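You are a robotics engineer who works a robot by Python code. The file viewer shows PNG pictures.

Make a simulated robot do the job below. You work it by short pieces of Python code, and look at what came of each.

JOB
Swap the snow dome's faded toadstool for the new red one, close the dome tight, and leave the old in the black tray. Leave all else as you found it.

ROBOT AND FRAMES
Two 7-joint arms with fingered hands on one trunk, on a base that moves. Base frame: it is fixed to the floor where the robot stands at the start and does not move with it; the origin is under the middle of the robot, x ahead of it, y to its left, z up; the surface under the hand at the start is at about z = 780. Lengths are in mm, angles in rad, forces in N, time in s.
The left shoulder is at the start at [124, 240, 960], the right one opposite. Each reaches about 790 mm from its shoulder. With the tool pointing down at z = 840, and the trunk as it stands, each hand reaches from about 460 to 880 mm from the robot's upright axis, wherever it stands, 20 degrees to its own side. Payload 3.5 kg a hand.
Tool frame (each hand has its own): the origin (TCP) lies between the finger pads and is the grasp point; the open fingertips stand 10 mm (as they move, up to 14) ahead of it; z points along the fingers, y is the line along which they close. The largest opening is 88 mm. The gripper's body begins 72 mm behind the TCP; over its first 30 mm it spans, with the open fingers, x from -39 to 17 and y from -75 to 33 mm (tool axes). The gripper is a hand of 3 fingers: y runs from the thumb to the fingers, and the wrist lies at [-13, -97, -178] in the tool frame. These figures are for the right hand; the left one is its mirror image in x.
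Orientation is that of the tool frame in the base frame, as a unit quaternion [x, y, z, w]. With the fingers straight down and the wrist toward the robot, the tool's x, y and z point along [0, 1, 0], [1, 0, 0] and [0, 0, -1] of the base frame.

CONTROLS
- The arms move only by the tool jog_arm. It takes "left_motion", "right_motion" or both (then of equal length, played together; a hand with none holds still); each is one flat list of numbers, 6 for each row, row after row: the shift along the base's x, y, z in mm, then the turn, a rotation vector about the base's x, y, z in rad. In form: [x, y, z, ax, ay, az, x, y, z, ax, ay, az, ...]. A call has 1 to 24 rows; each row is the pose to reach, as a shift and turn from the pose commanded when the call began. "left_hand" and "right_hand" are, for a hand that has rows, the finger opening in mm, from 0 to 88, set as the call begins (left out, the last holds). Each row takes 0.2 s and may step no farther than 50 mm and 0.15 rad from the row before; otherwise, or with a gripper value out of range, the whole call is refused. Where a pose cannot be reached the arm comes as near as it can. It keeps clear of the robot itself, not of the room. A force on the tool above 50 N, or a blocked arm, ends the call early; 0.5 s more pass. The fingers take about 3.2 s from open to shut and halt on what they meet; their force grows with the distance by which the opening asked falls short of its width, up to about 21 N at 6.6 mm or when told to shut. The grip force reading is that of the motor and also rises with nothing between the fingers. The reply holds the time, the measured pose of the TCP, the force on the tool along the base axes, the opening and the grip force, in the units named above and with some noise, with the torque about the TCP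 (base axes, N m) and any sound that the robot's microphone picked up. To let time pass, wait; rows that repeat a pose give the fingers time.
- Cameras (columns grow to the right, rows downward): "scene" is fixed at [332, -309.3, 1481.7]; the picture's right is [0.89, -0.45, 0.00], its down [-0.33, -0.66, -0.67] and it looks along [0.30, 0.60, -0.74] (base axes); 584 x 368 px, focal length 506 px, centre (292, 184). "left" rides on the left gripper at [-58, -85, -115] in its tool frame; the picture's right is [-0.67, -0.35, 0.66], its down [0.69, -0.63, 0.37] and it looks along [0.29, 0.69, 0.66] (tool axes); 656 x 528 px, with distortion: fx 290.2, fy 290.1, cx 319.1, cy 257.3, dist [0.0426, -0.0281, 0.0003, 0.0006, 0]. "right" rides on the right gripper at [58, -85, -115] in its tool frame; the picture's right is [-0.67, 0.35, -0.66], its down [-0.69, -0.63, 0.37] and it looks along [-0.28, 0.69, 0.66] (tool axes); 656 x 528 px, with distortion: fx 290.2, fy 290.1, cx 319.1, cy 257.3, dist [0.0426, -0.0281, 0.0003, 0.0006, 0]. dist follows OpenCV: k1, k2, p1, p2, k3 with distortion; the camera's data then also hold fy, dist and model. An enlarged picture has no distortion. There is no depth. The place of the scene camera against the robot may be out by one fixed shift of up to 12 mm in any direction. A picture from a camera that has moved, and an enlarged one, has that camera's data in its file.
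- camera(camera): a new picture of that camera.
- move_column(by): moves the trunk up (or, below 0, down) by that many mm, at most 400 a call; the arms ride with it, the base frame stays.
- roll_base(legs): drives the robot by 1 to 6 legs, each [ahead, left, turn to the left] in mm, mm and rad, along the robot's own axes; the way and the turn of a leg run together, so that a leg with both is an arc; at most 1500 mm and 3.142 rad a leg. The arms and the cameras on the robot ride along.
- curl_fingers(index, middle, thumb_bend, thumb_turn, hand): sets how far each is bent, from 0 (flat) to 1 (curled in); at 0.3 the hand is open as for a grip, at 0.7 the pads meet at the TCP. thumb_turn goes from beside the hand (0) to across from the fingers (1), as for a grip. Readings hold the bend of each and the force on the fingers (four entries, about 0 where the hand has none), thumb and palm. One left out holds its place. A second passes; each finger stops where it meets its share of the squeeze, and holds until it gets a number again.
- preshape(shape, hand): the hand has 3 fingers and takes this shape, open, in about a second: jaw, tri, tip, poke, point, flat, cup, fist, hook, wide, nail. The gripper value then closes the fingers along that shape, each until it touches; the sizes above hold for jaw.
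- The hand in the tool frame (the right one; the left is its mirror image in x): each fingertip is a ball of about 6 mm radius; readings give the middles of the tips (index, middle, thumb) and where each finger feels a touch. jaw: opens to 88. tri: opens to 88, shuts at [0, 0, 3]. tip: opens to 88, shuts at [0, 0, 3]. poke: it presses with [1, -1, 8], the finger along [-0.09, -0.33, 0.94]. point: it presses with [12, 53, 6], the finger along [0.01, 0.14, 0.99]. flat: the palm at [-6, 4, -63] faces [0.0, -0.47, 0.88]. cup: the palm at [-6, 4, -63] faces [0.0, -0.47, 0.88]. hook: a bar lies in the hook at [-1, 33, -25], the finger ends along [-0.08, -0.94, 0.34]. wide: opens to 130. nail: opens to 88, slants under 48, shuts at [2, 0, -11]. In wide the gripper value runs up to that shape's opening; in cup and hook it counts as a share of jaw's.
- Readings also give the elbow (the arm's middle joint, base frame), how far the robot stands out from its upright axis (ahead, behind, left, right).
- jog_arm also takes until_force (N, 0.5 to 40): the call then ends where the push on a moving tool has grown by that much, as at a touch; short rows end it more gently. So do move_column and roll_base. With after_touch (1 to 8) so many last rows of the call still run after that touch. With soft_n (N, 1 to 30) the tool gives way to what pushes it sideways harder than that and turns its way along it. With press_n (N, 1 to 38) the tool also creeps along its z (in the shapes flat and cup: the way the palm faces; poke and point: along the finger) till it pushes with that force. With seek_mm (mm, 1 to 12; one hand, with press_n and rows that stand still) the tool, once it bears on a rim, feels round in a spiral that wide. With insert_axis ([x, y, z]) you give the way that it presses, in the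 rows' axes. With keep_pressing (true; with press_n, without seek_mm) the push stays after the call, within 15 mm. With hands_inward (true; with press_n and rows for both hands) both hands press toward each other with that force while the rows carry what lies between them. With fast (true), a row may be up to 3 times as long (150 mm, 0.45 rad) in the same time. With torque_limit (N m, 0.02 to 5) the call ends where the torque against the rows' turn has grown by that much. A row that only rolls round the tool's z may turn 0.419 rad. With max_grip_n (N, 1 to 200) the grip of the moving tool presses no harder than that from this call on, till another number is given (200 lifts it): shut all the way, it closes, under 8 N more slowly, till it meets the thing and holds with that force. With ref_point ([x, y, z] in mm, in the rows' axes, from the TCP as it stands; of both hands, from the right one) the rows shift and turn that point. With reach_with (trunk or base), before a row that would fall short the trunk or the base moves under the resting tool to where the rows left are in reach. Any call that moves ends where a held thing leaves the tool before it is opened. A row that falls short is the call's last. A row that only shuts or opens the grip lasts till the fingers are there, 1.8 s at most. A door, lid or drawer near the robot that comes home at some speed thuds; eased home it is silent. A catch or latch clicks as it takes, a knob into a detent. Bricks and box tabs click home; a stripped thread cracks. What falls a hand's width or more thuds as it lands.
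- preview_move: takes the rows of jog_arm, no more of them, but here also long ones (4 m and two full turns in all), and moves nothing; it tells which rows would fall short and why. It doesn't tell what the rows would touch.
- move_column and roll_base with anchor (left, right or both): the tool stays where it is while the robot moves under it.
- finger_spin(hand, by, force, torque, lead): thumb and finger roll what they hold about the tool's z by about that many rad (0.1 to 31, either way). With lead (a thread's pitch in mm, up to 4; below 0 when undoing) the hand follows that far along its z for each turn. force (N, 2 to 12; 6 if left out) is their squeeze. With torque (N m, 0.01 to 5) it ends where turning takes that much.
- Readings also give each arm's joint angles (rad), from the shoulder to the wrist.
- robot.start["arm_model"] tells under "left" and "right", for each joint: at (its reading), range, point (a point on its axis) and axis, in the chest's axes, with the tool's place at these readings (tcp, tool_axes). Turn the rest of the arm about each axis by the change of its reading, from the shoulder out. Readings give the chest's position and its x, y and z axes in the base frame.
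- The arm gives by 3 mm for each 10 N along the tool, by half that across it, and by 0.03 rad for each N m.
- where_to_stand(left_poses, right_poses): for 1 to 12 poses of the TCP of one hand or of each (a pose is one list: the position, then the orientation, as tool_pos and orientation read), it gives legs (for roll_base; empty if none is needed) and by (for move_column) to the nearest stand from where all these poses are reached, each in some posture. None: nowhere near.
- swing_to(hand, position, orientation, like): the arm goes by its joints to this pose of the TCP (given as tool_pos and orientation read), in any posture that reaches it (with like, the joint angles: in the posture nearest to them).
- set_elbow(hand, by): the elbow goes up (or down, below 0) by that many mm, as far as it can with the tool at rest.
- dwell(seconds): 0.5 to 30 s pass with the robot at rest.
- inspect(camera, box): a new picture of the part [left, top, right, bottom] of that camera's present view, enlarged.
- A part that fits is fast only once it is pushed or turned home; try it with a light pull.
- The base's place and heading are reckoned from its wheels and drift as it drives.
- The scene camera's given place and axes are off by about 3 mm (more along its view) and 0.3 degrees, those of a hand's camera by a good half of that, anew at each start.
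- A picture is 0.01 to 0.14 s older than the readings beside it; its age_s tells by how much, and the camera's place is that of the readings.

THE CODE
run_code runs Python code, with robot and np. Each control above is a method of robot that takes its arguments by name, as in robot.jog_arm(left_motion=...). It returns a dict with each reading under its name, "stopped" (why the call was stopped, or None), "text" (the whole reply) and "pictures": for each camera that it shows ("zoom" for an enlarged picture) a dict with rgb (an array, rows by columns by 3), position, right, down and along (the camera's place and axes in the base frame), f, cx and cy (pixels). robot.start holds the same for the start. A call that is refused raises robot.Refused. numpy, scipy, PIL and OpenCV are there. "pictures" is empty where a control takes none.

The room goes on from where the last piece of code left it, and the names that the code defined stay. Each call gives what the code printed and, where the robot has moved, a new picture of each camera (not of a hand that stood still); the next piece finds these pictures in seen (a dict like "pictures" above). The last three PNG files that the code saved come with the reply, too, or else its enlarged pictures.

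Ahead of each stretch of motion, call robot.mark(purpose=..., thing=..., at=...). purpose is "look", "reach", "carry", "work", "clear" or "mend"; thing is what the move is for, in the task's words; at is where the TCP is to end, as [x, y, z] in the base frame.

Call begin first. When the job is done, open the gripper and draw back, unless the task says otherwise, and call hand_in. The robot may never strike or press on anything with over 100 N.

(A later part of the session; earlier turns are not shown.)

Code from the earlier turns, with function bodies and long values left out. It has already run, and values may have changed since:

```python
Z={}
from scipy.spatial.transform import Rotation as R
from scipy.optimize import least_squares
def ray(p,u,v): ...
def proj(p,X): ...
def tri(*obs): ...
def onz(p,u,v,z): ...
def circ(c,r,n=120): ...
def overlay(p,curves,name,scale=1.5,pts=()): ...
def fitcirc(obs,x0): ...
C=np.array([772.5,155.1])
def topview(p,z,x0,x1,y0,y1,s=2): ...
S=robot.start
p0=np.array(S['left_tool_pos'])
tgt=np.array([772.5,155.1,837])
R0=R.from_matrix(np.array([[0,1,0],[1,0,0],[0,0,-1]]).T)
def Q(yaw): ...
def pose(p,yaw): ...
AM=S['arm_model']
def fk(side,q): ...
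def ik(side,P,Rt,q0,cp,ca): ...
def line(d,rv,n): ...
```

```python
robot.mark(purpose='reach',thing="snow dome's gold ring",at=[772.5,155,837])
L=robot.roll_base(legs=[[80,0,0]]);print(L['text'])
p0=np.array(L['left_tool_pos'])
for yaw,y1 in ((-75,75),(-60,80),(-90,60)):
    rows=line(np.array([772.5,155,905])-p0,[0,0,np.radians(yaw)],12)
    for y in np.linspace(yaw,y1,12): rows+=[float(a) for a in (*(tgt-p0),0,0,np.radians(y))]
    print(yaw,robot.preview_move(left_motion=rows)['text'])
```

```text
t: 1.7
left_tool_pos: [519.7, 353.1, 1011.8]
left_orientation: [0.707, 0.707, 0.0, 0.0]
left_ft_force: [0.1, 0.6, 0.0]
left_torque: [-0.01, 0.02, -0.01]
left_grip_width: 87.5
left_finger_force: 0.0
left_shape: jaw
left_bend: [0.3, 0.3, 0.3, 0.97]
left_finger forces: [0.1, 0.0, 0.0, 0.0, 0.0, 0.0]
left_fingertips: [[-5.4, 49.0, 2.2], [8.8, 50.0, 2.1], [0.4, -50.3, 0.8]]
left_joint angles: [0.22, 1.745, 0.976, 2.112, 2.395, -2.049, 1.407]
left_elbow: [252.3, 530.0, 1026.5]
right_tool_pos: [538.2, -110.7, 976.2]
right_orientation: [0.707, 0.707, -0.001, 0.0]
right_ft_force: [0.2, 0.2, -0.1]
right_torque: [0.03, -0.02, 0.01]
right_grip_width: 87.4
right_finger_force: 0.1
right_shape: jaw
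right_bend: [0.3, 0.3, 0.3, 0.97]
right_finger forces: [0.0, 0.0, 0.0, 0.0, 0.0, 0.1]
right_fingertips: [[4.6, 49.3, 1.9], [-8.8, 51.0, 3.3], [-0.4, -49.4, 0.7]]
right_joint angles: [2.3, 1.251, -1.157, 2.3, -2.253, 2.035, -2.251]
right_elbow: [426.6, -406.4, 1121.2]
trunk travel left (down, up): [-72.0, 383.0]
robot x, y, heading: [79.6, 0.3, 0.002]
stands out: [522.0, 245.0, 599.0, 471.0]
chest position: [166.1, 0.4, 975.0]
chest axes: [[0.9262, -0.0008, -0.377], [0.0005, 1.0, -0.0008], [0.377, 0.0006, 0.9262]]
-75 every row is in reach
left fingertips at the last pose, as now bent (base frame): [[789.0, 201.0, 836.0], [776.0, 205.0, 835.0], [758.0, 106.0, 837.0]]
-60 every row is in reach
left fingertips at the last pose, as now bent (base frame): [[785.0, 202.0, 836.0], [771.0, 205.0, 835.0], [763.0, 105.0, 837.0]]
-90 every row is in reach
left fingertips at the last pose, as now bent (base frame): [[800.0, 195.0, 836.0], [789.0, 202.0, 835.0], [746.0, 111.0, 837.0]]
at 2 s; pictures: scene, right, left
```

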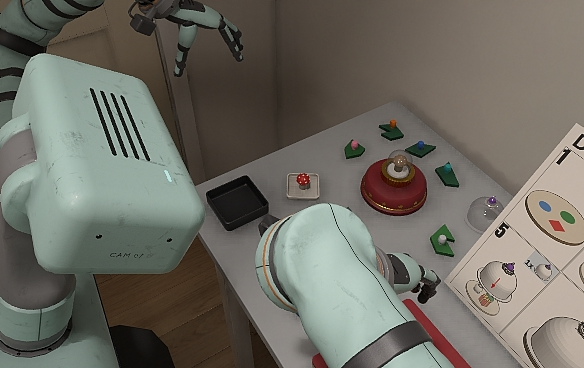

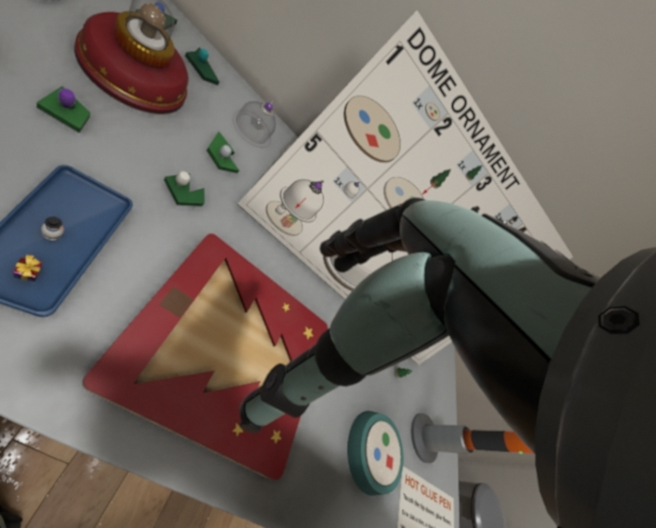

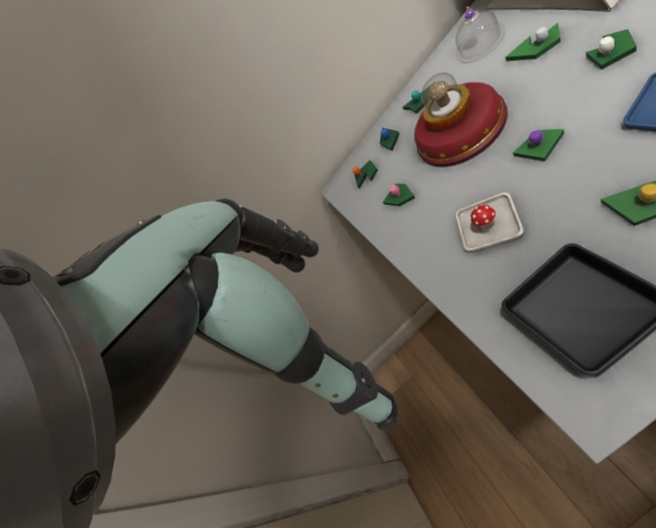

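```python
def zoom(cam,box): return robot.inspect(camera=cam,box=[int(a) for a in box])['pictures']['zoom']
def cam(c): return robot.camera(camera=c)['pictures'][c]
def zoomat(c,X,half):
    p=cam(c);u,v=proj(p,np.array(X,float))[0];H,W=p['rgb'].shape[:2]
    h=half*p['f']/((np.array(X)-p['position'])@p['along']);w=h*W/H
    return zoom(c,[max(0,u-w),max(0,v-h),min(W,u+w),min(H,v+h)])
Z['l2_dome']=zoomat('left',[772,155,830],60);Z['r2_dome']=zoomat('right',[772,155,830],60);Z['l2_new']=zoomat('left',[627,234,800],45)
def show(L,side='left'):
    r=(R.from_quat(L[side+'_orientation'])*R0.inv()).as_euler('zyx',degrees=True)
    print('t',L['t'],'stop',L['stopped'],'pos',L[side+'_tool_pos'],'yaw,ty,tx',r,'F',L[side+'_ft_force'],'T',L[side+'_torque'],'w',L[side+'_grip_width'],'gf',L[side+'_finger_force'],L[side+'_finger forces'],'tips',L[side+'_fingertips'])
    ex={k:v for k,v in L.items() if k not in S}
    if ex: print('   ',ex)
def goto(P,yaw,n=None,via=(),step=35,**kw):
    global L
    p=np.array(L['left_tool_pos']);rv=(Q(yaw)*R.from_quat(L['left_orientation']).inv()).as_rotvec() if yaw is not None else np.zeros(3)
    pts=np.array([p,*via,P],float);s=np.r_[0,np.cumsum(np.linalg.norm(np.diff(pts,axis=0),axis=1))]
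    if n is None: n=int(max(1,np.ceil(s[-1]/step),np.ceil(np.linalg.norm(rv)/0.13)))
    rows=[]
    for i in range(1,n+1):
        q=np.array([np.interp(s[-1]*i/n,s,pts[:,k]) for k in range(3)]);rows+=[*(q-p),*(rv*i/n)]
    L=robot.jog_arm(left_motion=[float(a) for a in rows],**kw);show(L);return L
goto([772.5,155,900],-75,n=12,left_hand=74)
print(L['left_joint angles'],L['chest position'],L['right_tool_pos'])
Z['a1']=zoomat('left',[772,155,840],55)
cur=[circ([*C,837],28.5),circ([*C,822],28.5),circ([*C,782],60),circ([*C,837],20),circ([*C,858],20),circ([*C,860],11.5)]
overlay(Z['a1'],cur,'o1.png')
```

```text
t 5.9 stop None pos [771.2, 156.8, 900.1] yaw,ty,tx [-75.18  -0.13  -0.1 ] F [-0.4, 0.6, 0.5] T [0.01, 0.01, -0.02] w 73.0 gf 0.1 [0.1, 0.0, 0.0, 0.0, 0.1, 0.0] tips [[-5.4, 43.2, 2.7], [8.8, 43.5, 3.2], [-0.3, -44.1, 1.7]]
    {"left joints allow a turn about the tool's z of": [0.524, -2.967]}
[1.651, 0.731, -0.389, 1.038, 2.145, -2.056, -0.056] [167.8, -1.1, 975.7] [537.8, -114.3, 975.9]
at 6 s; pictures: scene, left, o1.png
```

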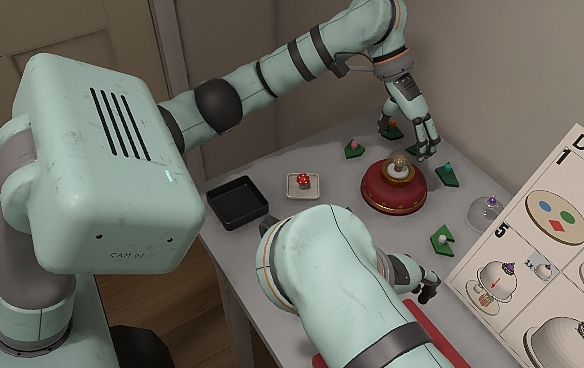

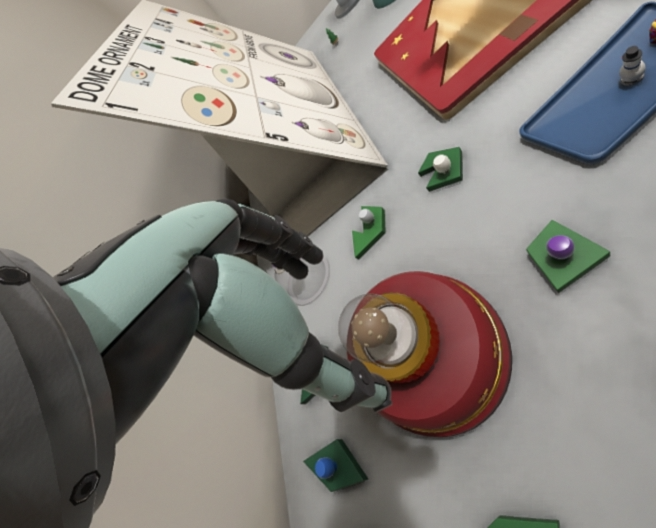

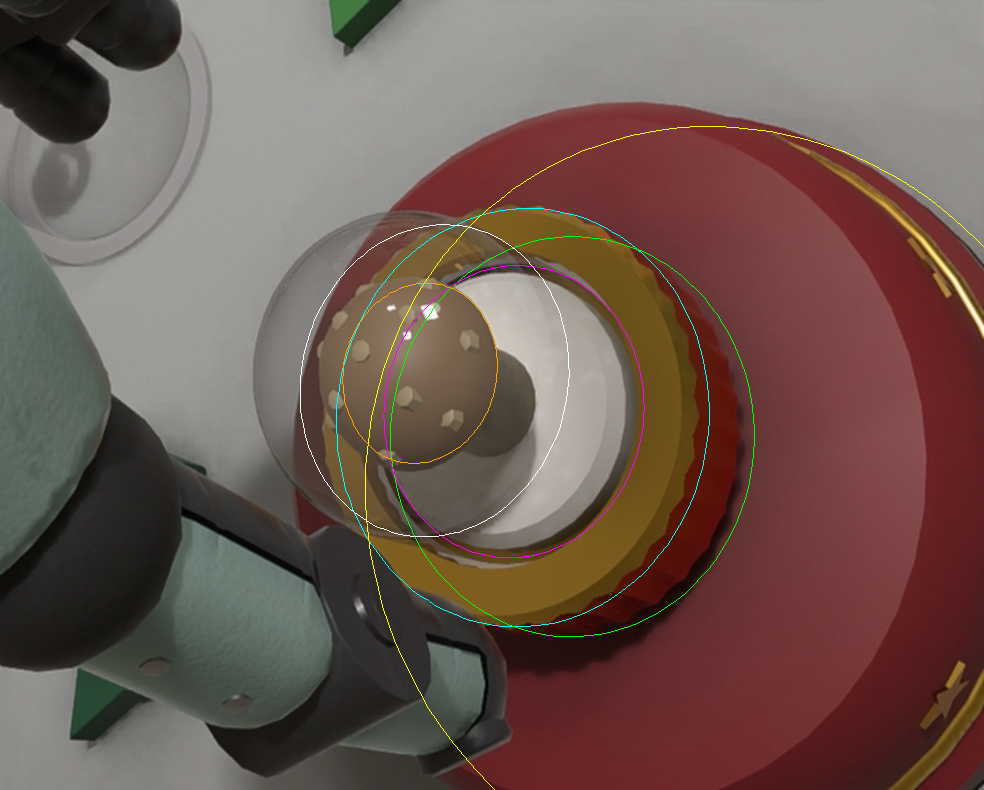

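```python
a=np.array([(697,400),(690,470),(660,545),(600,602),(520,625),(680,320),(640,255),(590,220),(520,206),(470,214),(322,440)])/1.5
def fitz(p,pts,z):
    P=np.array([onz(p,*q,z)[:2] for q in pts]);s=least_squares(lambda x:np.hypot(*(P-x[:2]).T)-x[2],[*P.mean(0),20]);return s.x,np.abs(s.fun).max()
for z in (835,837,839): print(z,fitz(Z['a1'],a,z))
print('cap',tri((Z['a1'],408/1.5,374/1.5),(Z['l_dome'],217,141),(Z['r_dome'],437,70)))
overlay(Z['l2_dome'],cur,'o1.png');overlay(Z['r2_dome'],cur,'o2.png')
def tips(L,side='left'): return np.array(L[side+'_tool_pos'])+R.from_quat(L[side+'_orientation']).apply(np.array(L[side+'_fingertips']))
def sphere(p,X,r):
    d=X-p['position'];d/=np.linalg.norm(d);a=np.cross(d,[0.1,0.2,1]);a/=np.linalg.norm(a);b=np.cross(d,a);t=np.linspace(0,6.284,50)[:,None]
    return X+r*(a*np.cos(t)+b*np.sin(t))
r=robot.inspect(camera='left',box=[230,220,480,430]);print(r.keys());z=r['pictures']['zoom']
overlay(z,[sphere(z,X,6) for X in tips(L)],'o3.png')
```

```text
835 (array([775.13, 153.48,  29.41]), np.float64(0.42645715075029145))
837 (array([774.23, 154.26,  29.09]), np.float64(0.4217578984144872))
839 (array([773.32, 155.05,  28.76]), np.float64(0.4170586463823831))
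cap (array([773.08, 155.05, 859.88]), array([0.75, 1.19, 0.69]))
dict_keys(['stopped', 'text', '2.54 times; it has an f, cx and cy of its own', 'pictures'])
at 6 s; pictures: o1.png, o2.png, o3.png
```

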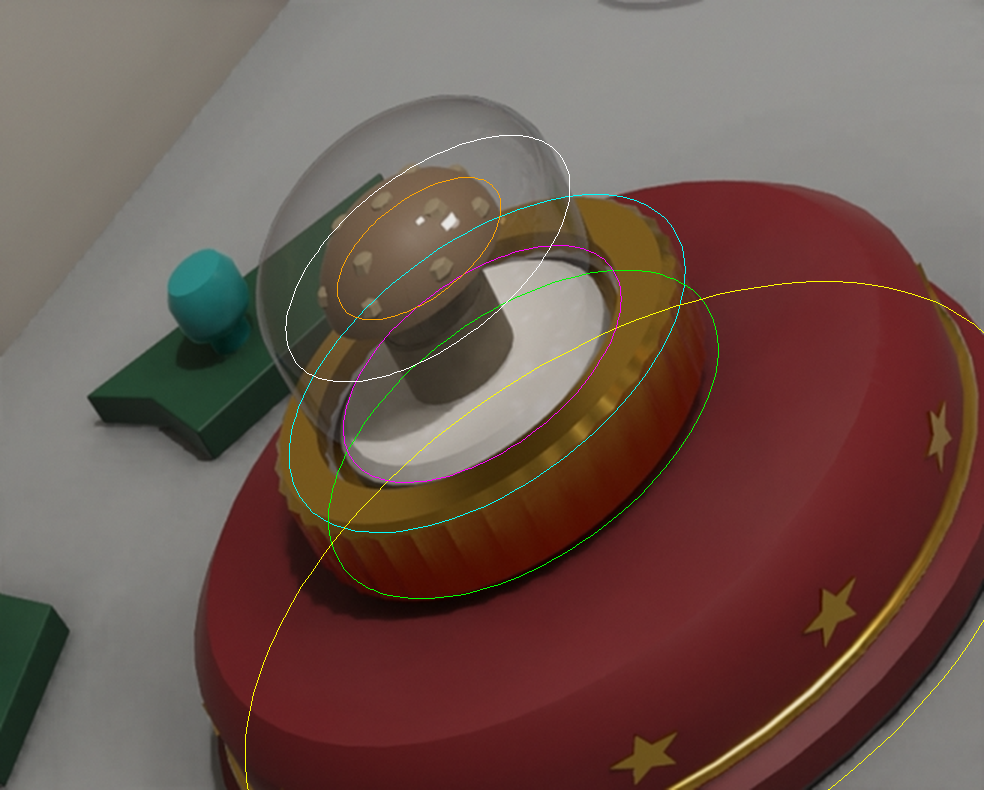

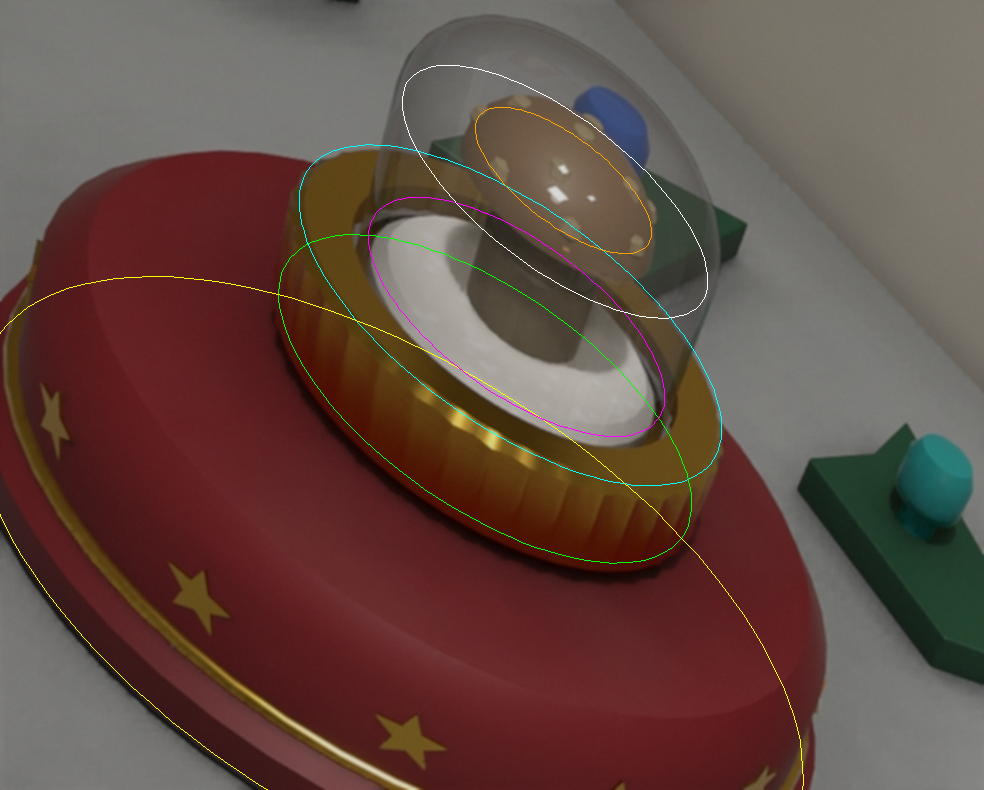

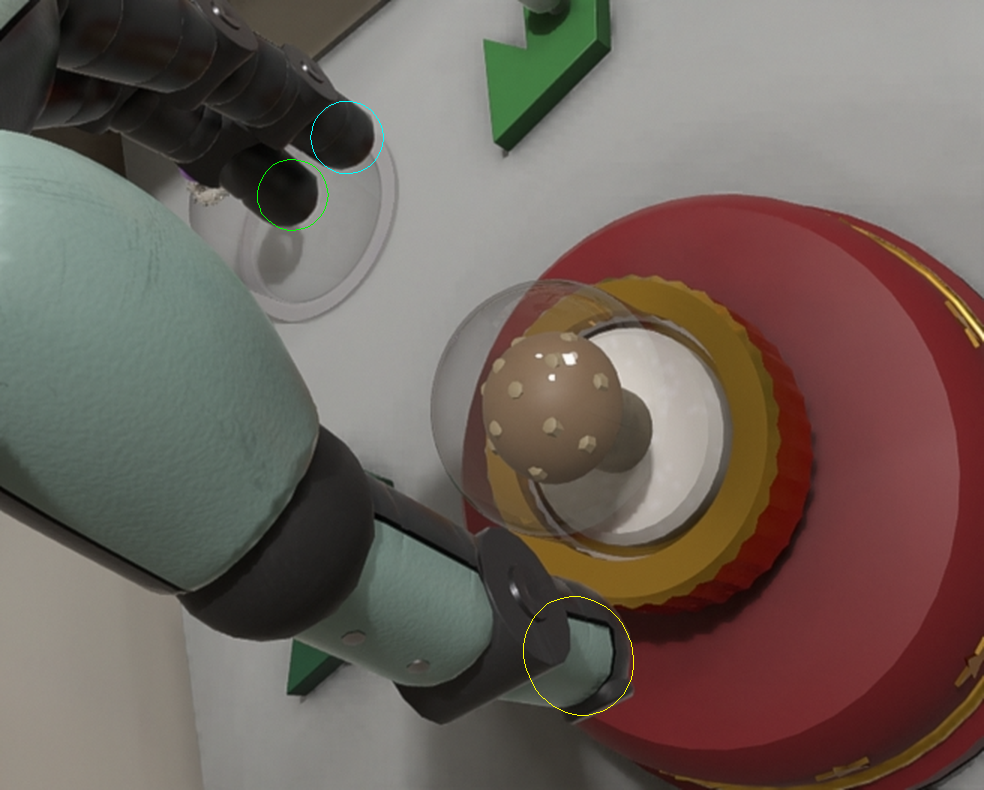

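```python
C=np.array([773.8,154.8])
robot.mark(purpose='reach',thing="snow dome's gold ring",at=[*map(float,C),833])
goto([*C,833],-75,via=[[*C,880]],n=5,until_force=6)
print(L['text'])
Z['a2']=zoomat('left',[*C,835],55)
def domecur(C,dz=0): return [circ([*C,836.5+dz],29),circ([*C,821.5+dz],29),circ([*C,782],60),circ([*C,836.5+dz],20)]
overlay(Z['a2'],domecur(C)+[sphere(Z['a2'],X,6) for X in tips(L)],'o1.png')
Z['r3']=zoomat('right',[*C,820],65);overlay(Z['r3'],domecur(C)+[sphere(Z['r3'],X,6) for X in tips(L)],'o2.png')
Z['s3']=zoom('scene',[345,140,445,220]);overlay(Z['s3'],domecur(C)+[sphere(Z['s3'],X,6) for X in tips(L)],'o3.png')
```

```text
t 8.9 stop None pos [774.0, 153.4, 836.4] yaw,ty,tx [-75.18   0.37   0.18] F [-0.3, -0.4, 0.3] T [-0.02, 0.01, 0.03] w 73.0 gf 0.1 [0.1, 0.0, 0.0, 0.0, 0.1, 0.0] tips [[-5.4, 43.2, 2.7], [8.8, 43.5, 3.2], [-0.3, -44.1, 1.7]]
    {"left joints allow a turn about the tool's z of": [0.524, -2.443]}
t: 8.9
left_tool_pos: [774.0, 153.4, 836.4]
left_orientation: [0.992, 0.129, -0.003, -0.002]
left_ft_force: [-0.3, -0.4, 0.3]
left_torque: [-0.02, 0.01, 0.03]
left_grip_width: 73.0
left_finger_force: 0.1
left_shape: jaw
left_bend: [0.37, 0.36, 0.37, 0.98]
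left_finger forces: [0.1, 0.0, 0.0, 0.0, 0.1, 0.0]
left_fingertips: [[-5.4, 43.2, 2.7], [8.8, 43.5, 3.2], [-0.3, -44.1, 1.7]]
left_joint angles: [1.529, 0.691, -0.38, 1.066, 2.035, -1.95, -0.157]
left_elbow: [504.3, 327.4, 909.8]
right_tool_pos: [538.0, -114.4, 975.7]
right_orientation: [0.707, 0.707, -0.001, 0.0]
right_ft_force: [0.0, -0.1, 0.7]
right_torque: [-0.01, -0.04, 0.01]
right_grip_width: 87.4
right_finger_force: 0.1
right_shape: jaw
right_bend: [0.3, 0.3, 0.3, 0.97]
right_finger forces: [0.1, 0.0, 0.0, 0.0, 0.0, 0.0]
right_fingertips: [[4.6, 49.3, 1.9], [-8.8, 51.0, 3.3], [-0.4, -49.4, 0.7]]
right_joint angles: [2.297, 1.251, -1.157, 2.304, -2.255, 2.035, -2.248]
right_elbow: [429.9, -408.2, 1121.1]
left joints allow a turn about the tool's z of: [0.524, -2.443]
trunk travel left (down, up): [-72.0, 383.0]
robot x, y, heading: [79.4, 0.3, 0.002]
stands out: [735.0, 244.0, 405.0, 472.0]
chest position: [168.0, -1.2, 975.6]
chest axes: [[0.9259, -0.0005, -0.3777], [0.0005, 1.0, 0.0], [0.3777, -0.0002, 0.9259]]
at 9 s; pictures: scene, left, o1.png, o2.png, o3.png
```

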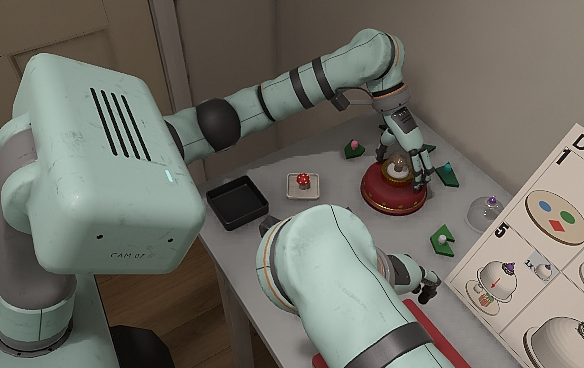

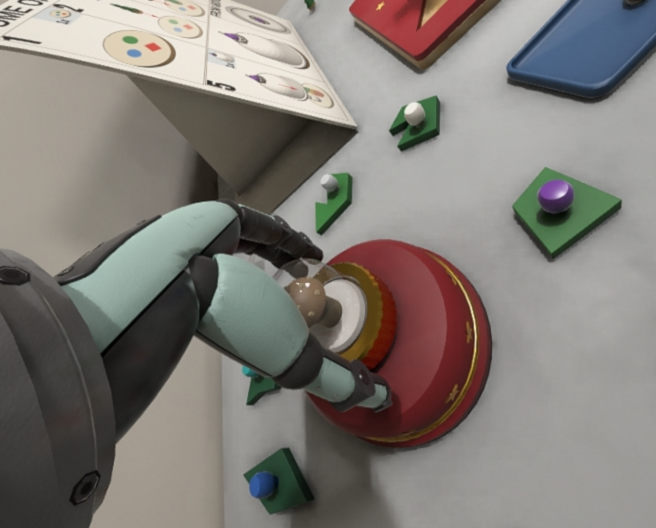

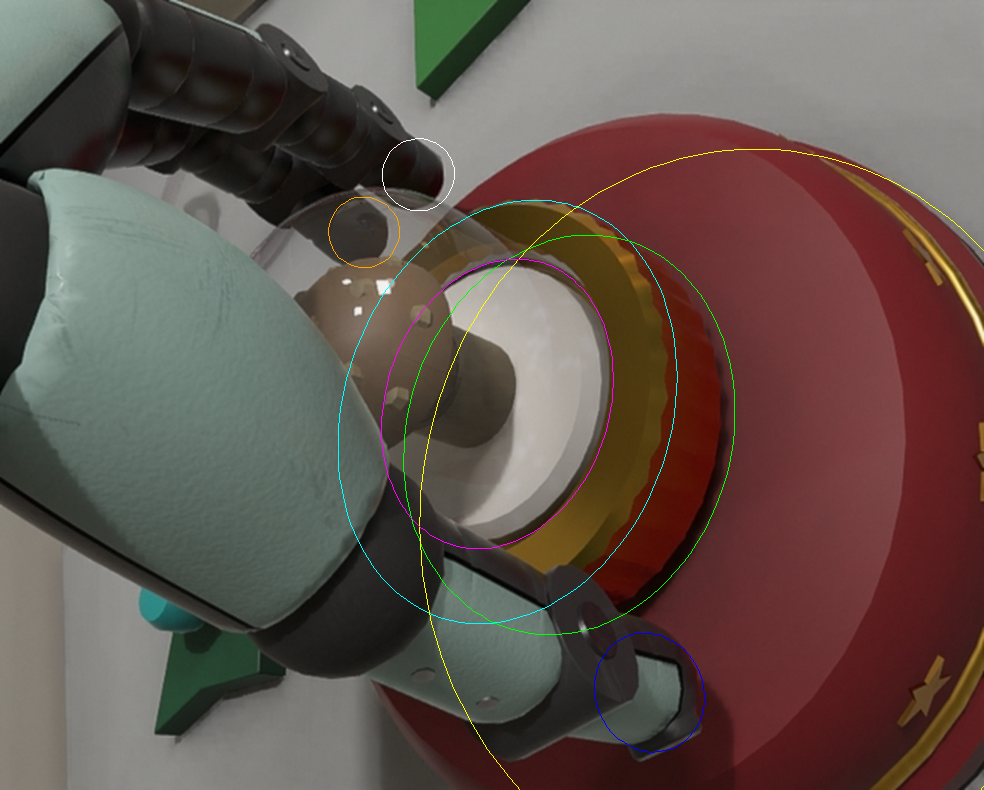

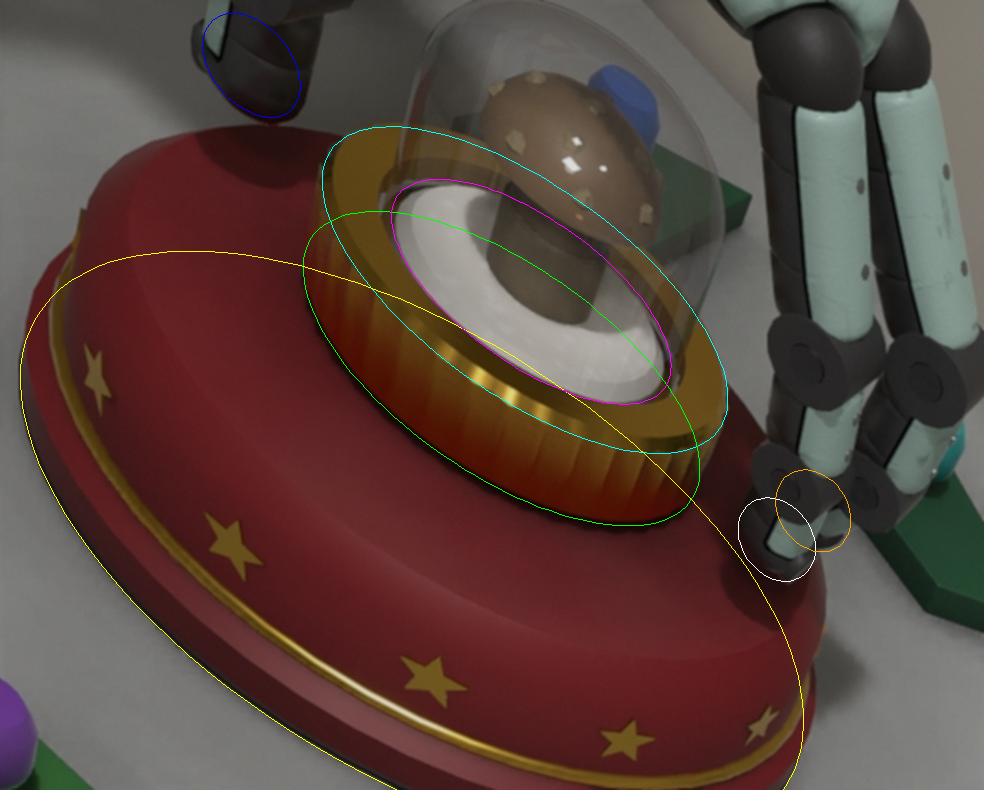

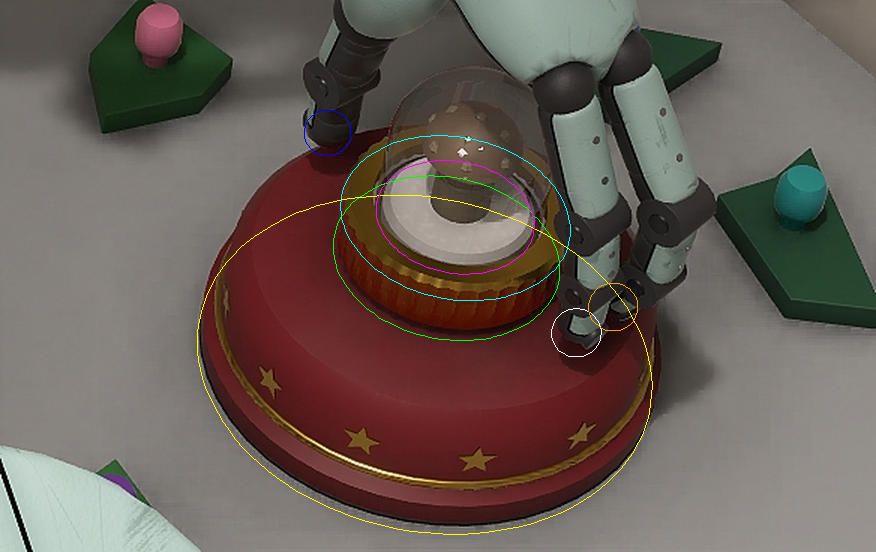

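```python
def camR(p): return R.from_matrix(np.array([p['right'],p['down'],p['along']]).T)
pl=S['pictures']['left'];Rt=R.from_quat(S['left_orientation'])
Rct=Rt.inv()*camR(pl);pct=Rt.inv().apply(pl['position']-np.array(S['left_tool_pos']));print(pct,Rct.as_matrix().T)
def toolof(p):
    Rt=camR(p)*Rct.inv();return p['position']-Rt.apply(pct),Rt
def eul(Rt): return (Rt*R0.inv()).as_euler('zyx',degrees=True)
for k in (Z['l2_dome'],Z['a1'],Z['a2'],cam('left')):
    P,Rt=toolof(k);print(P,eul(Rt))
r=robot.preview_move(left_motion=[0,0,0,0,0,0]);print(r['text']);print(tips(L))
```

```text
[ -58.1  -83.5 -114.8] [[-0.67 -0.35  0.66]
 [ 0.69 -0.63  0.37]
 [ 0.28  0.7   0.66]]
[ 517.99  354.03 1011.81] [ 0.1  -0.05 -0.16]
[770.6  158.47 901.89] [-75.15   0.03  -0.2 ]
[774.26 154.88 837.43] [-75.09   0.38  -0.04]
[774.26 154.88 837.43] [-75.09   0.38  -0.04]
every row is in reach
left fingertips at the last pose, as now bent (base frame): [[780.0, 110.0, 831.0], [794.0, 113.0, 831.0], [762.0, 195.0, 832.0]]
[[779.81 110.26 833.52]
 [793.61 113.61 832.95]
 [762.42 195.96 834.91]]
at 9 s; pictures: scene
```

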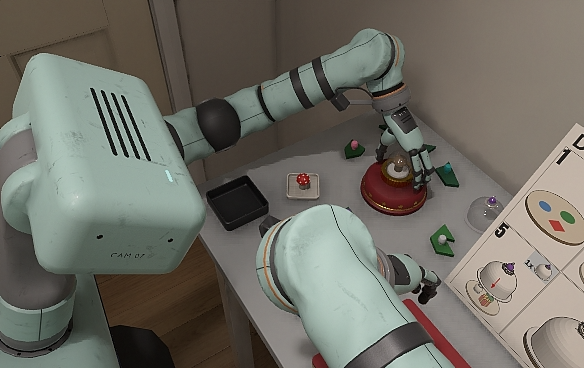

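```python
pct=np.array([-58,-85,-115.])
def jog(rows,**kw):
    global L
    L=robot.jog_arm(left_motion=[float(a) for r in rows for a in r],**kw);show(L)
    if 'left' in L['pictures']:
        P,Rt=toolof(L['pictures']['left']);print('    by cam',P,eul(Rt))
    return L
jog([[-0.3,1.7,-0.8,0,0,0]]*2,left_hand=45)
def cmdpos():
    out=[]
    for d in (0,0.33,0.67):
        r=robot.preview_move(left_motion=[d,d,d,0,0,0]);T=np.array(r['left fingertips at the last pose, as now bent (base frame)'])-d
        out.append((T-R.from_quat(L['left_orientation']).apply(np.array(L['left_fingertips']))).mean(0))
    return np.mean(out,0)
print('cmd',cmdpos())
Z['a3']=zoomat('left',[*C,830],70);Z['r4']=zoomat('right',[*C,820],65)
```

```text
t 9.7 stop None pos [775.2, 153.8, 833.5] yaw,ty,tx [-75.07   0.34  -0.04] F [-0.2, 0.2, -0.3] T [0.03, 0.01, 0.06] w 53.6 gf 21.0 [7.2, 1.6, 0.1, 0.0, 9.4, 0.0] tips [[-5.0, 31.9, 2.9], [9.0, 33.0, 2.9], [0.1, -31.1, 3.2]]
    {'left_touch': [[-4.9, 28.8, 2.3], [6.7, 28.1, 4.0], [-0.2, -27.4, 3.4]], "left joints allow a turn about the tool's z of": [0.524, -2.443]}
cmd [773.57 154.43 833.57]
at 10 s; pictures: scene, left, 059_zoom.png, 061_zoom.png
```

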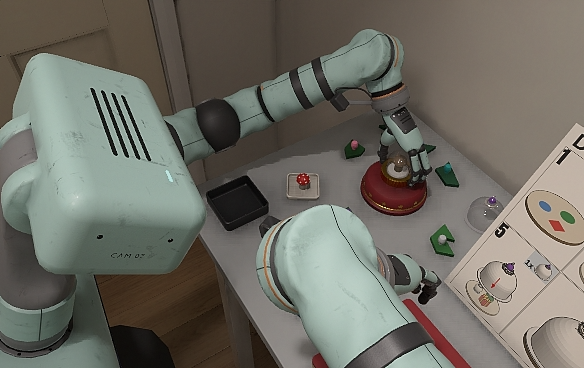

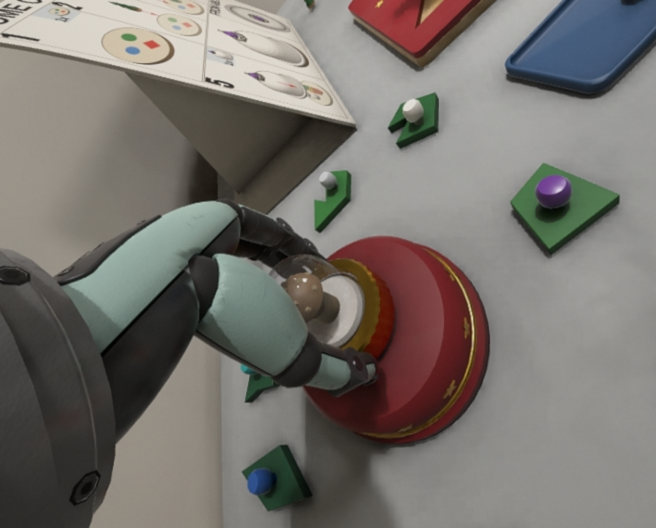

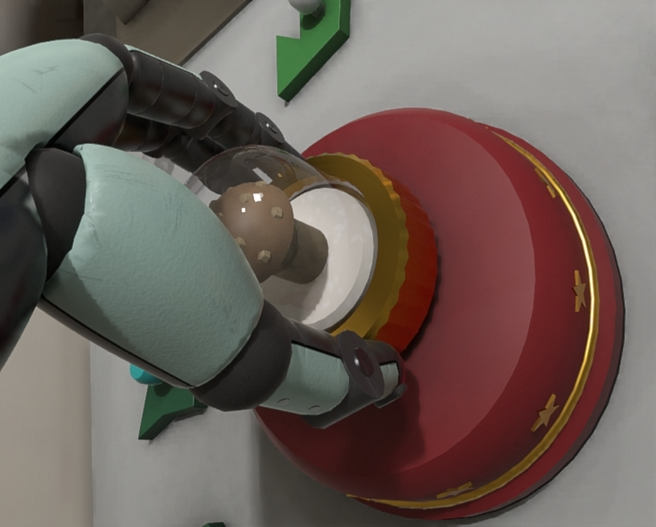

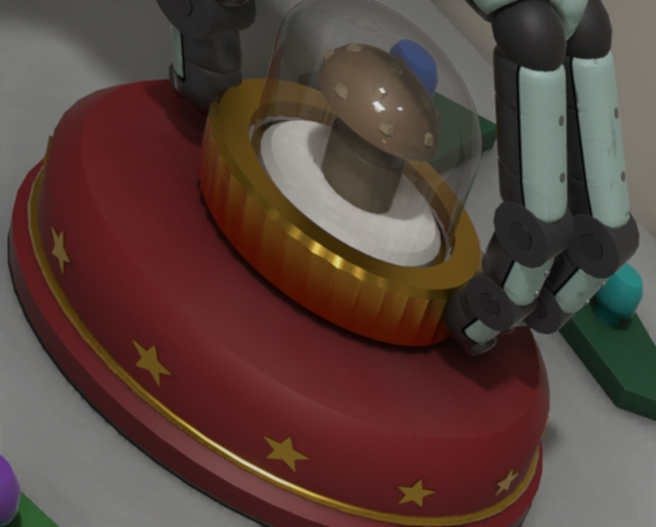

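```python
robot.mark(purpose='work',thing="snow dome's gold ring (unscrew)",at=[773.6,154.5,834])
jog([[0,0,0.03*i,0,0,np.radians(5*i)] for i in range(1,5)],torque_limit=0.9)
Z['a4']=zoomat('left',[*C,830],70);Z['r5']=zoomat('right',[*C,820],65);Z['s5']=zoom('scene',[345,140,445,220])
```

```text
t 11.0 stop None pos [775.1, 153.8, 833.5] yaw,ty,tx [-54.98   0.22  -0.07] F [-0.3, -0.7, 0.3] T [-0.09, -0.01, -0.02] w 49.8 gf 14.8 [9.3, 3.2, 0.0, 0.0, 11.7, 0.0] tips [[-5.0, 31.9, 2.9], [8.9, 31.9, 2.2], [0.1, -31.1, 3.2]]
    {'left_touch': [[-4.8, 28.5, 3.0], [8.0, 28.0, 3.4], [0.1, -28.2, 2.4]], "left joints allow a turn about the tool's z of": [0.873, -2.094]}
at 11 s; pictures: scene, left, 065_zoom.png, 067_zoom.png, 068_zoom.png
```

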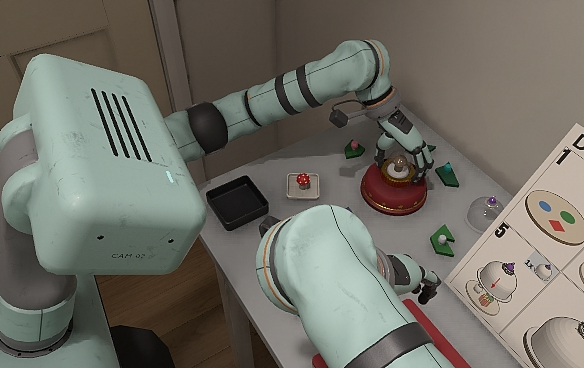

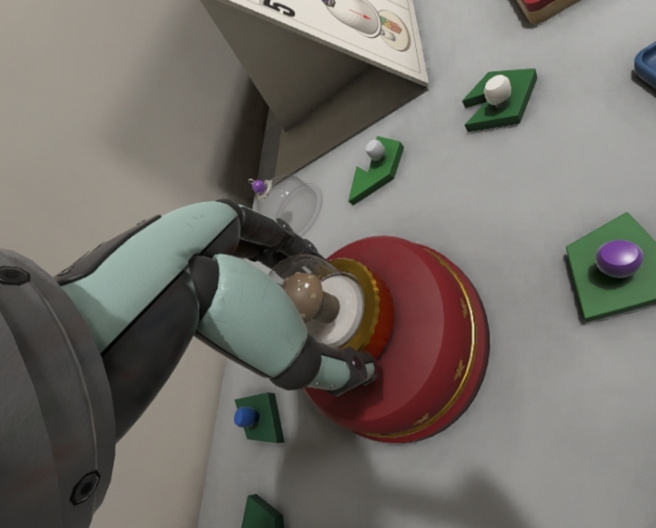

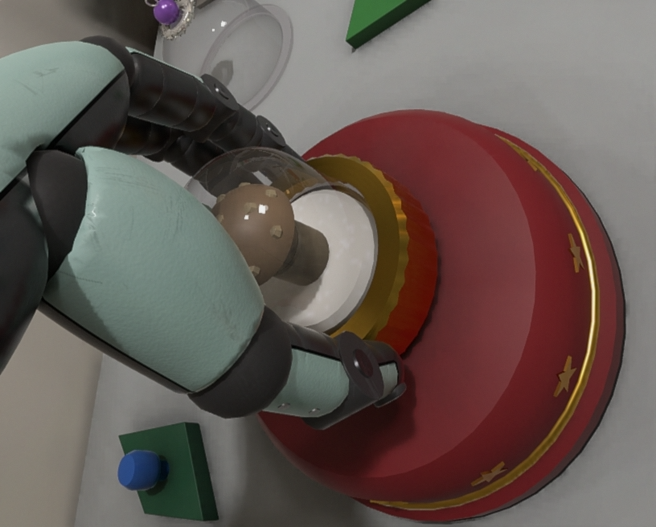

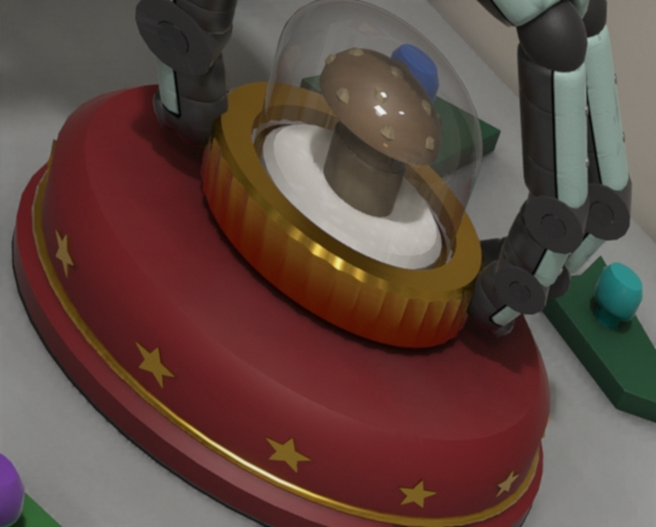

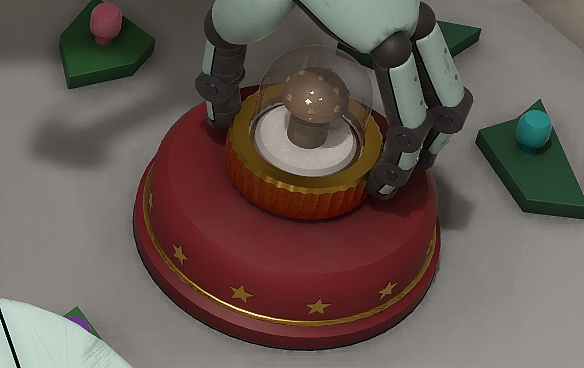

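```python
jog([[0,0,1.1*i/10,0,0,np.radians(13*i)] for i in range(1,11)],torque_limit=0.6)
print('cmd',cmdpos(),L['left_joint angles'])
Z['a6']=zoomat('left',[*C,830],70);Z['r6']=zoomat('right',[*C,820],65);Z['s6']=zoom('scene',[345,140,445,220])
```

```text
t 13.5 stop None pos [775.3, 154.4, 835.4] yaw,ty,tx [75.18  0.11  0.01] F [-1.1, -1.1, 1.7] T [-0.02, -0.03, -0.06] w 50.9 gf 18.1 [8.7, 2.8, 0.0, 0.0, 11.8, 0.0] tips [[-5.0, 31.9, 2.9], [9.8, 31.0, 2.7], [0.1, -31.1, 3.2]]
    {'left_touch': [[-4.8, 27.9, 3.0], [8.3, 27.3, 3.0], [0.1, -28.5, 2.4]], "left joints allow a turn about the tool's z of": [3.142, -0.349]}
cmd [773.54 154.   834.6 ] [2.019, 0.641, -1.419, 1.073, 2.126, -2.445, 3.03]
at 13 s; pictures: scene, left, 075_zoom.png, 077_zoom.png, 078_zoom.png
```

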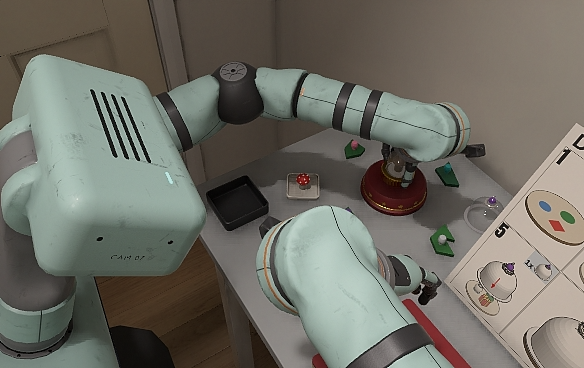

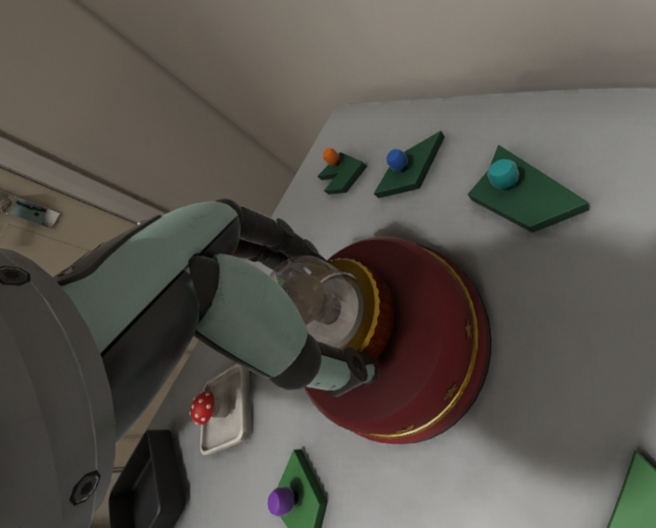

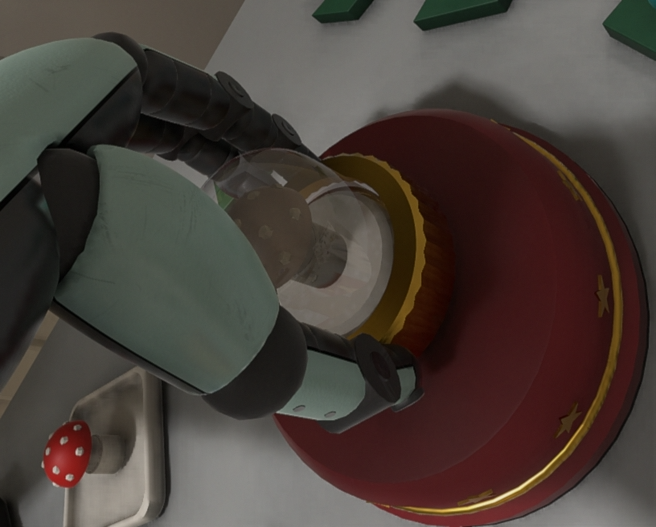

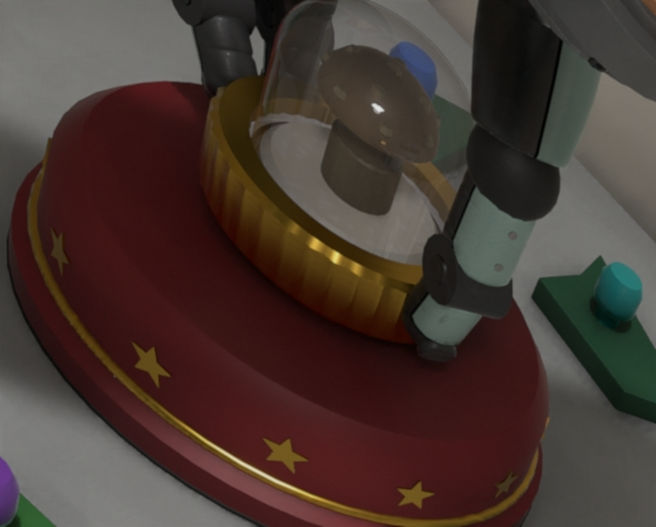

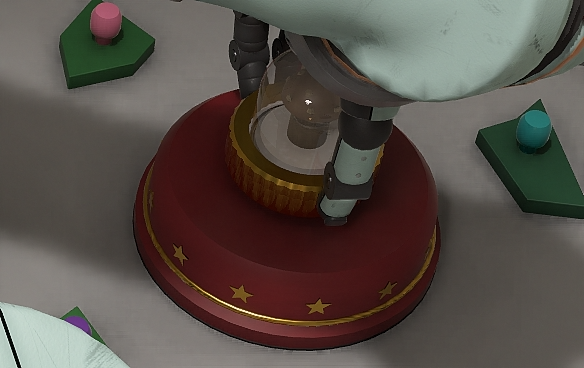

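```python
robot.mark(purpose='work',thing="snow dome's gold ring (unscrew)",at=[773.6,154.2,837])
jog([[0]*6]+[[0,0,0,0,0,np.radians(-155*i/9)] for i in range(1,10)],left_hand=68)
print(L['left_joint angles'])
jog([[0]*6]*2,left_hand=45)
jog([[0,0,1.5*i/11+(1.5 if i==11 else 0),0,0,np.radians(150*i/11)] for i in range(1,12)],torque_limit=0.6)
print('cmd',cmdpos(),L['left_joint angles'])
Z['r7']=zoomat('right',[*C,820],65);Z['s7']=zoom('scene',[345,140,445,220])
```

```text
t 16.8 stop None pos [773.9, 153.3, 833.9] yaw,ty,tx [-80.13   0.34  -0.03] F [-0.8, 0.5, -0.1] T [0.03, 0.0, 0.02] w 68.4 gf 0.2 [0.0, 0.0, 0.0, 0.0, 0.0, 0.0] tips [[-4.8, 39.6, 2.7], [9.3, 39.8, 2.6], [-0.6, -41.0, 2.8]]
    {"left joints allow a turn about the tool's z of": [0.349, -3.142]}
[1.632, 0.812, -0.705, 1.012, 2.258, -1.772, -0.347]
t 18.1 stop None pos [773.9, 153.5, 834.2] yaw,ty,tx [-79.79   0.35   0.08] F [0.2, 0.0, 0.4] T [-0.01, -0.01, -0.03] w 48.1 gf 15.5 [12.6, 5.8, 0.0, 0.0, 18.8, 0.1] tips [[-5.1, 31.9, 3.6], [9.6, 30.2, 2.9], [0.1, -31.5, 2.6]]
    {'left_mean force': [0.11, 0.27, -0.15], 'left_touch': [[-5.4, 28.4, 2.6], [7.6, 28.1, 2.9], [-0.6, -28.0, 2.5]], 'right_mean force': [-0.15, -0.13, 0.26], "left joints allow a turn about the tool's z of": [0.349, -3.142]}
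t 20.8 stop None pos [775.3, 153.6, 837.0] yaw,ty,tx [69.85 -0.04  0.23] F [1.1, -1.7, -3.6] T [-0.01, 0.03, -0.05] w 49.5 gf 16.8 [10.4, 4.2, 0.1, 0.0, 15.6, 0.0] tips [[-5.7, 31.2, 2.5], [9.6, 30.2, 2.9], [0.1, -31.5, 2.6]]
    {'left_touch': [[-5.3, 28.2, 3.4], [7.5, 28.2, 2.7], [0.0, -28.6, 2.8]], "left joints allow a turn about the tool's z of": [2.967, -0.524]}
cmd [773.59 154.17 837.29] [2.046, 0.682, -1.468, 1.148, 2.079, -2.342, 2.922]
at 21 s; pictures: scene, left, 087_zoom.png, 088_zoom.png
```

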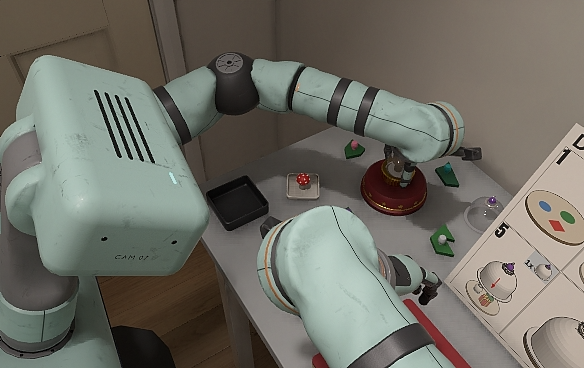

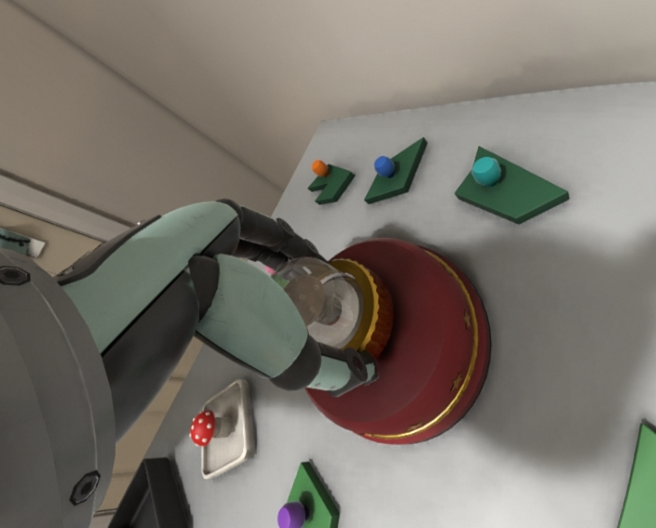

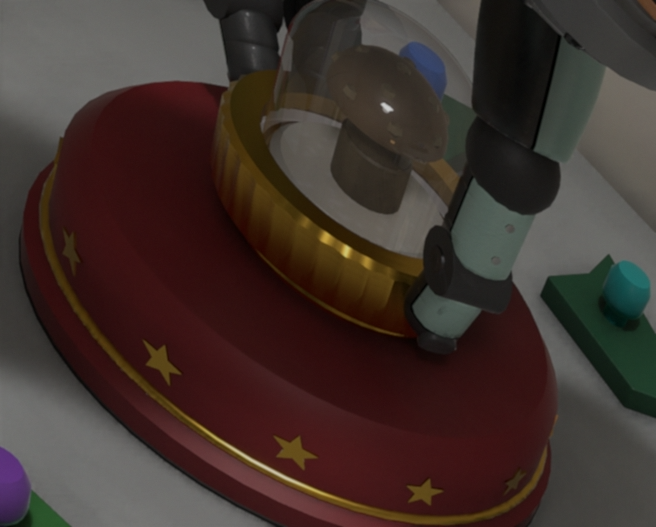

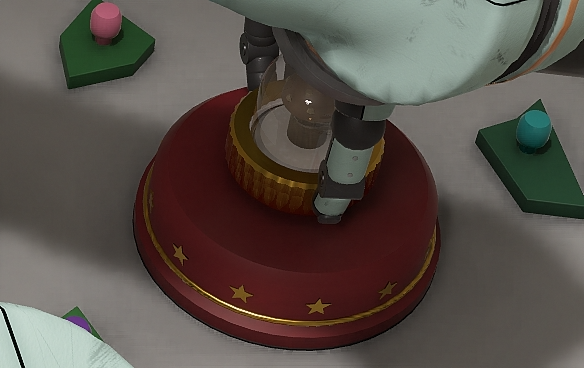

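```python
def unstroke():
    jog([[0]*6]+[[0,0,-1.5*i/9,0,0,np.radians(-150*i/9)] for i in range(1,10)],left_hand=68)
    jog([[0]*6],left_hand=45)
    jog([[0,0,1.5*i/11+(1.5 if i==11 else 0),0,0,np.radians(150*i/11)] for i in range(1,12)],torque_limit=0.6)
    print('cmd',cmdpos(),L['left_joint angles'])
robot.mark(purpose='work',thing="snow dome's gold ring (unscrew)",at=[773.6,154.2,838.8])
unstroke()
Z['r8']=zoomat('right',[*C,820],65);Z['s8']=zoom('scene',[345,140,445,220])
```

```text
t 24.1 stop None pos [773.2, 152.9, 836.7] yaw,ty,tx [-80.13   0.22  -0.13] F [-0.5, -0.5, -0.8] T [0.03, -0.04, 0.01] w 68.3 gf 0.1 [0.0, 0.0, 0.0, 0.0, 0.0, 0.0] tips [[-4.9, 39.3, 3.1], [9.3, 38.5, 3.8], [-0.7, -41.2, 2.9]]
    {"left joints allow a turn about the tool's z of": [0.349, -3.142]}
t 25.4 stop None pos [773.2, 153.0, 836.4] yaw,ty,tx [-80.02   0.24   0.09] F [-0.4, -0.5, -0.1] T [0.04, -0.01, 0.03] w 47.8 gf 16.2 [12.7, 7.0, 0.1, 0.0, 19.2, 0.0] tips [[-4.5, 30.6, 3.3], [9.0, 30.8, 3.3], [-1.5, -33.0, 2.9]]
    {'left_mean force': [-0.37, -0.13, -0.1], 'left_touch': [[-5.0, 28.2, 2.6], [8.5, 27.8, 2.3], [-0.2, -28.1, 2.4]], 'right_mean force': [0.17, 0.05, 0.05], "left joints allow a turn about the tool's z of": [0.349, -3.142]}
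t 28.1 stop None pos [773.8, 152.7, 838.3] yaw,ty,tx [70.19 -0.11 -0.02] F [3.7, -1.7, -2.3] T [-0.03, -0.01, -0.02] w 49.7 gf 14.7 [10.0, 5.1, 0.1, 0.0, 15.5, 0.0] tips [[-4.5, 30.6, 3.3], [10.3, 31.7, 2.5], [-1.5, -33.0, 2.9]]
    {'left_touch': [[-5.5, 28.5, 2.9], [9.9, 27.3, 2.7], [-0.2, -29.4, 3.3]], "left joints allow a turn about the tool's z of": [2.967, -0.524]}
cmd [773.92 154.44 839.12] [2.051, 0.684, -1.47, 1.152, 2.086, -2.346, 2.93]
at 28 s; pictures: scene, 097_zoom.png, 098_zoom.png
```

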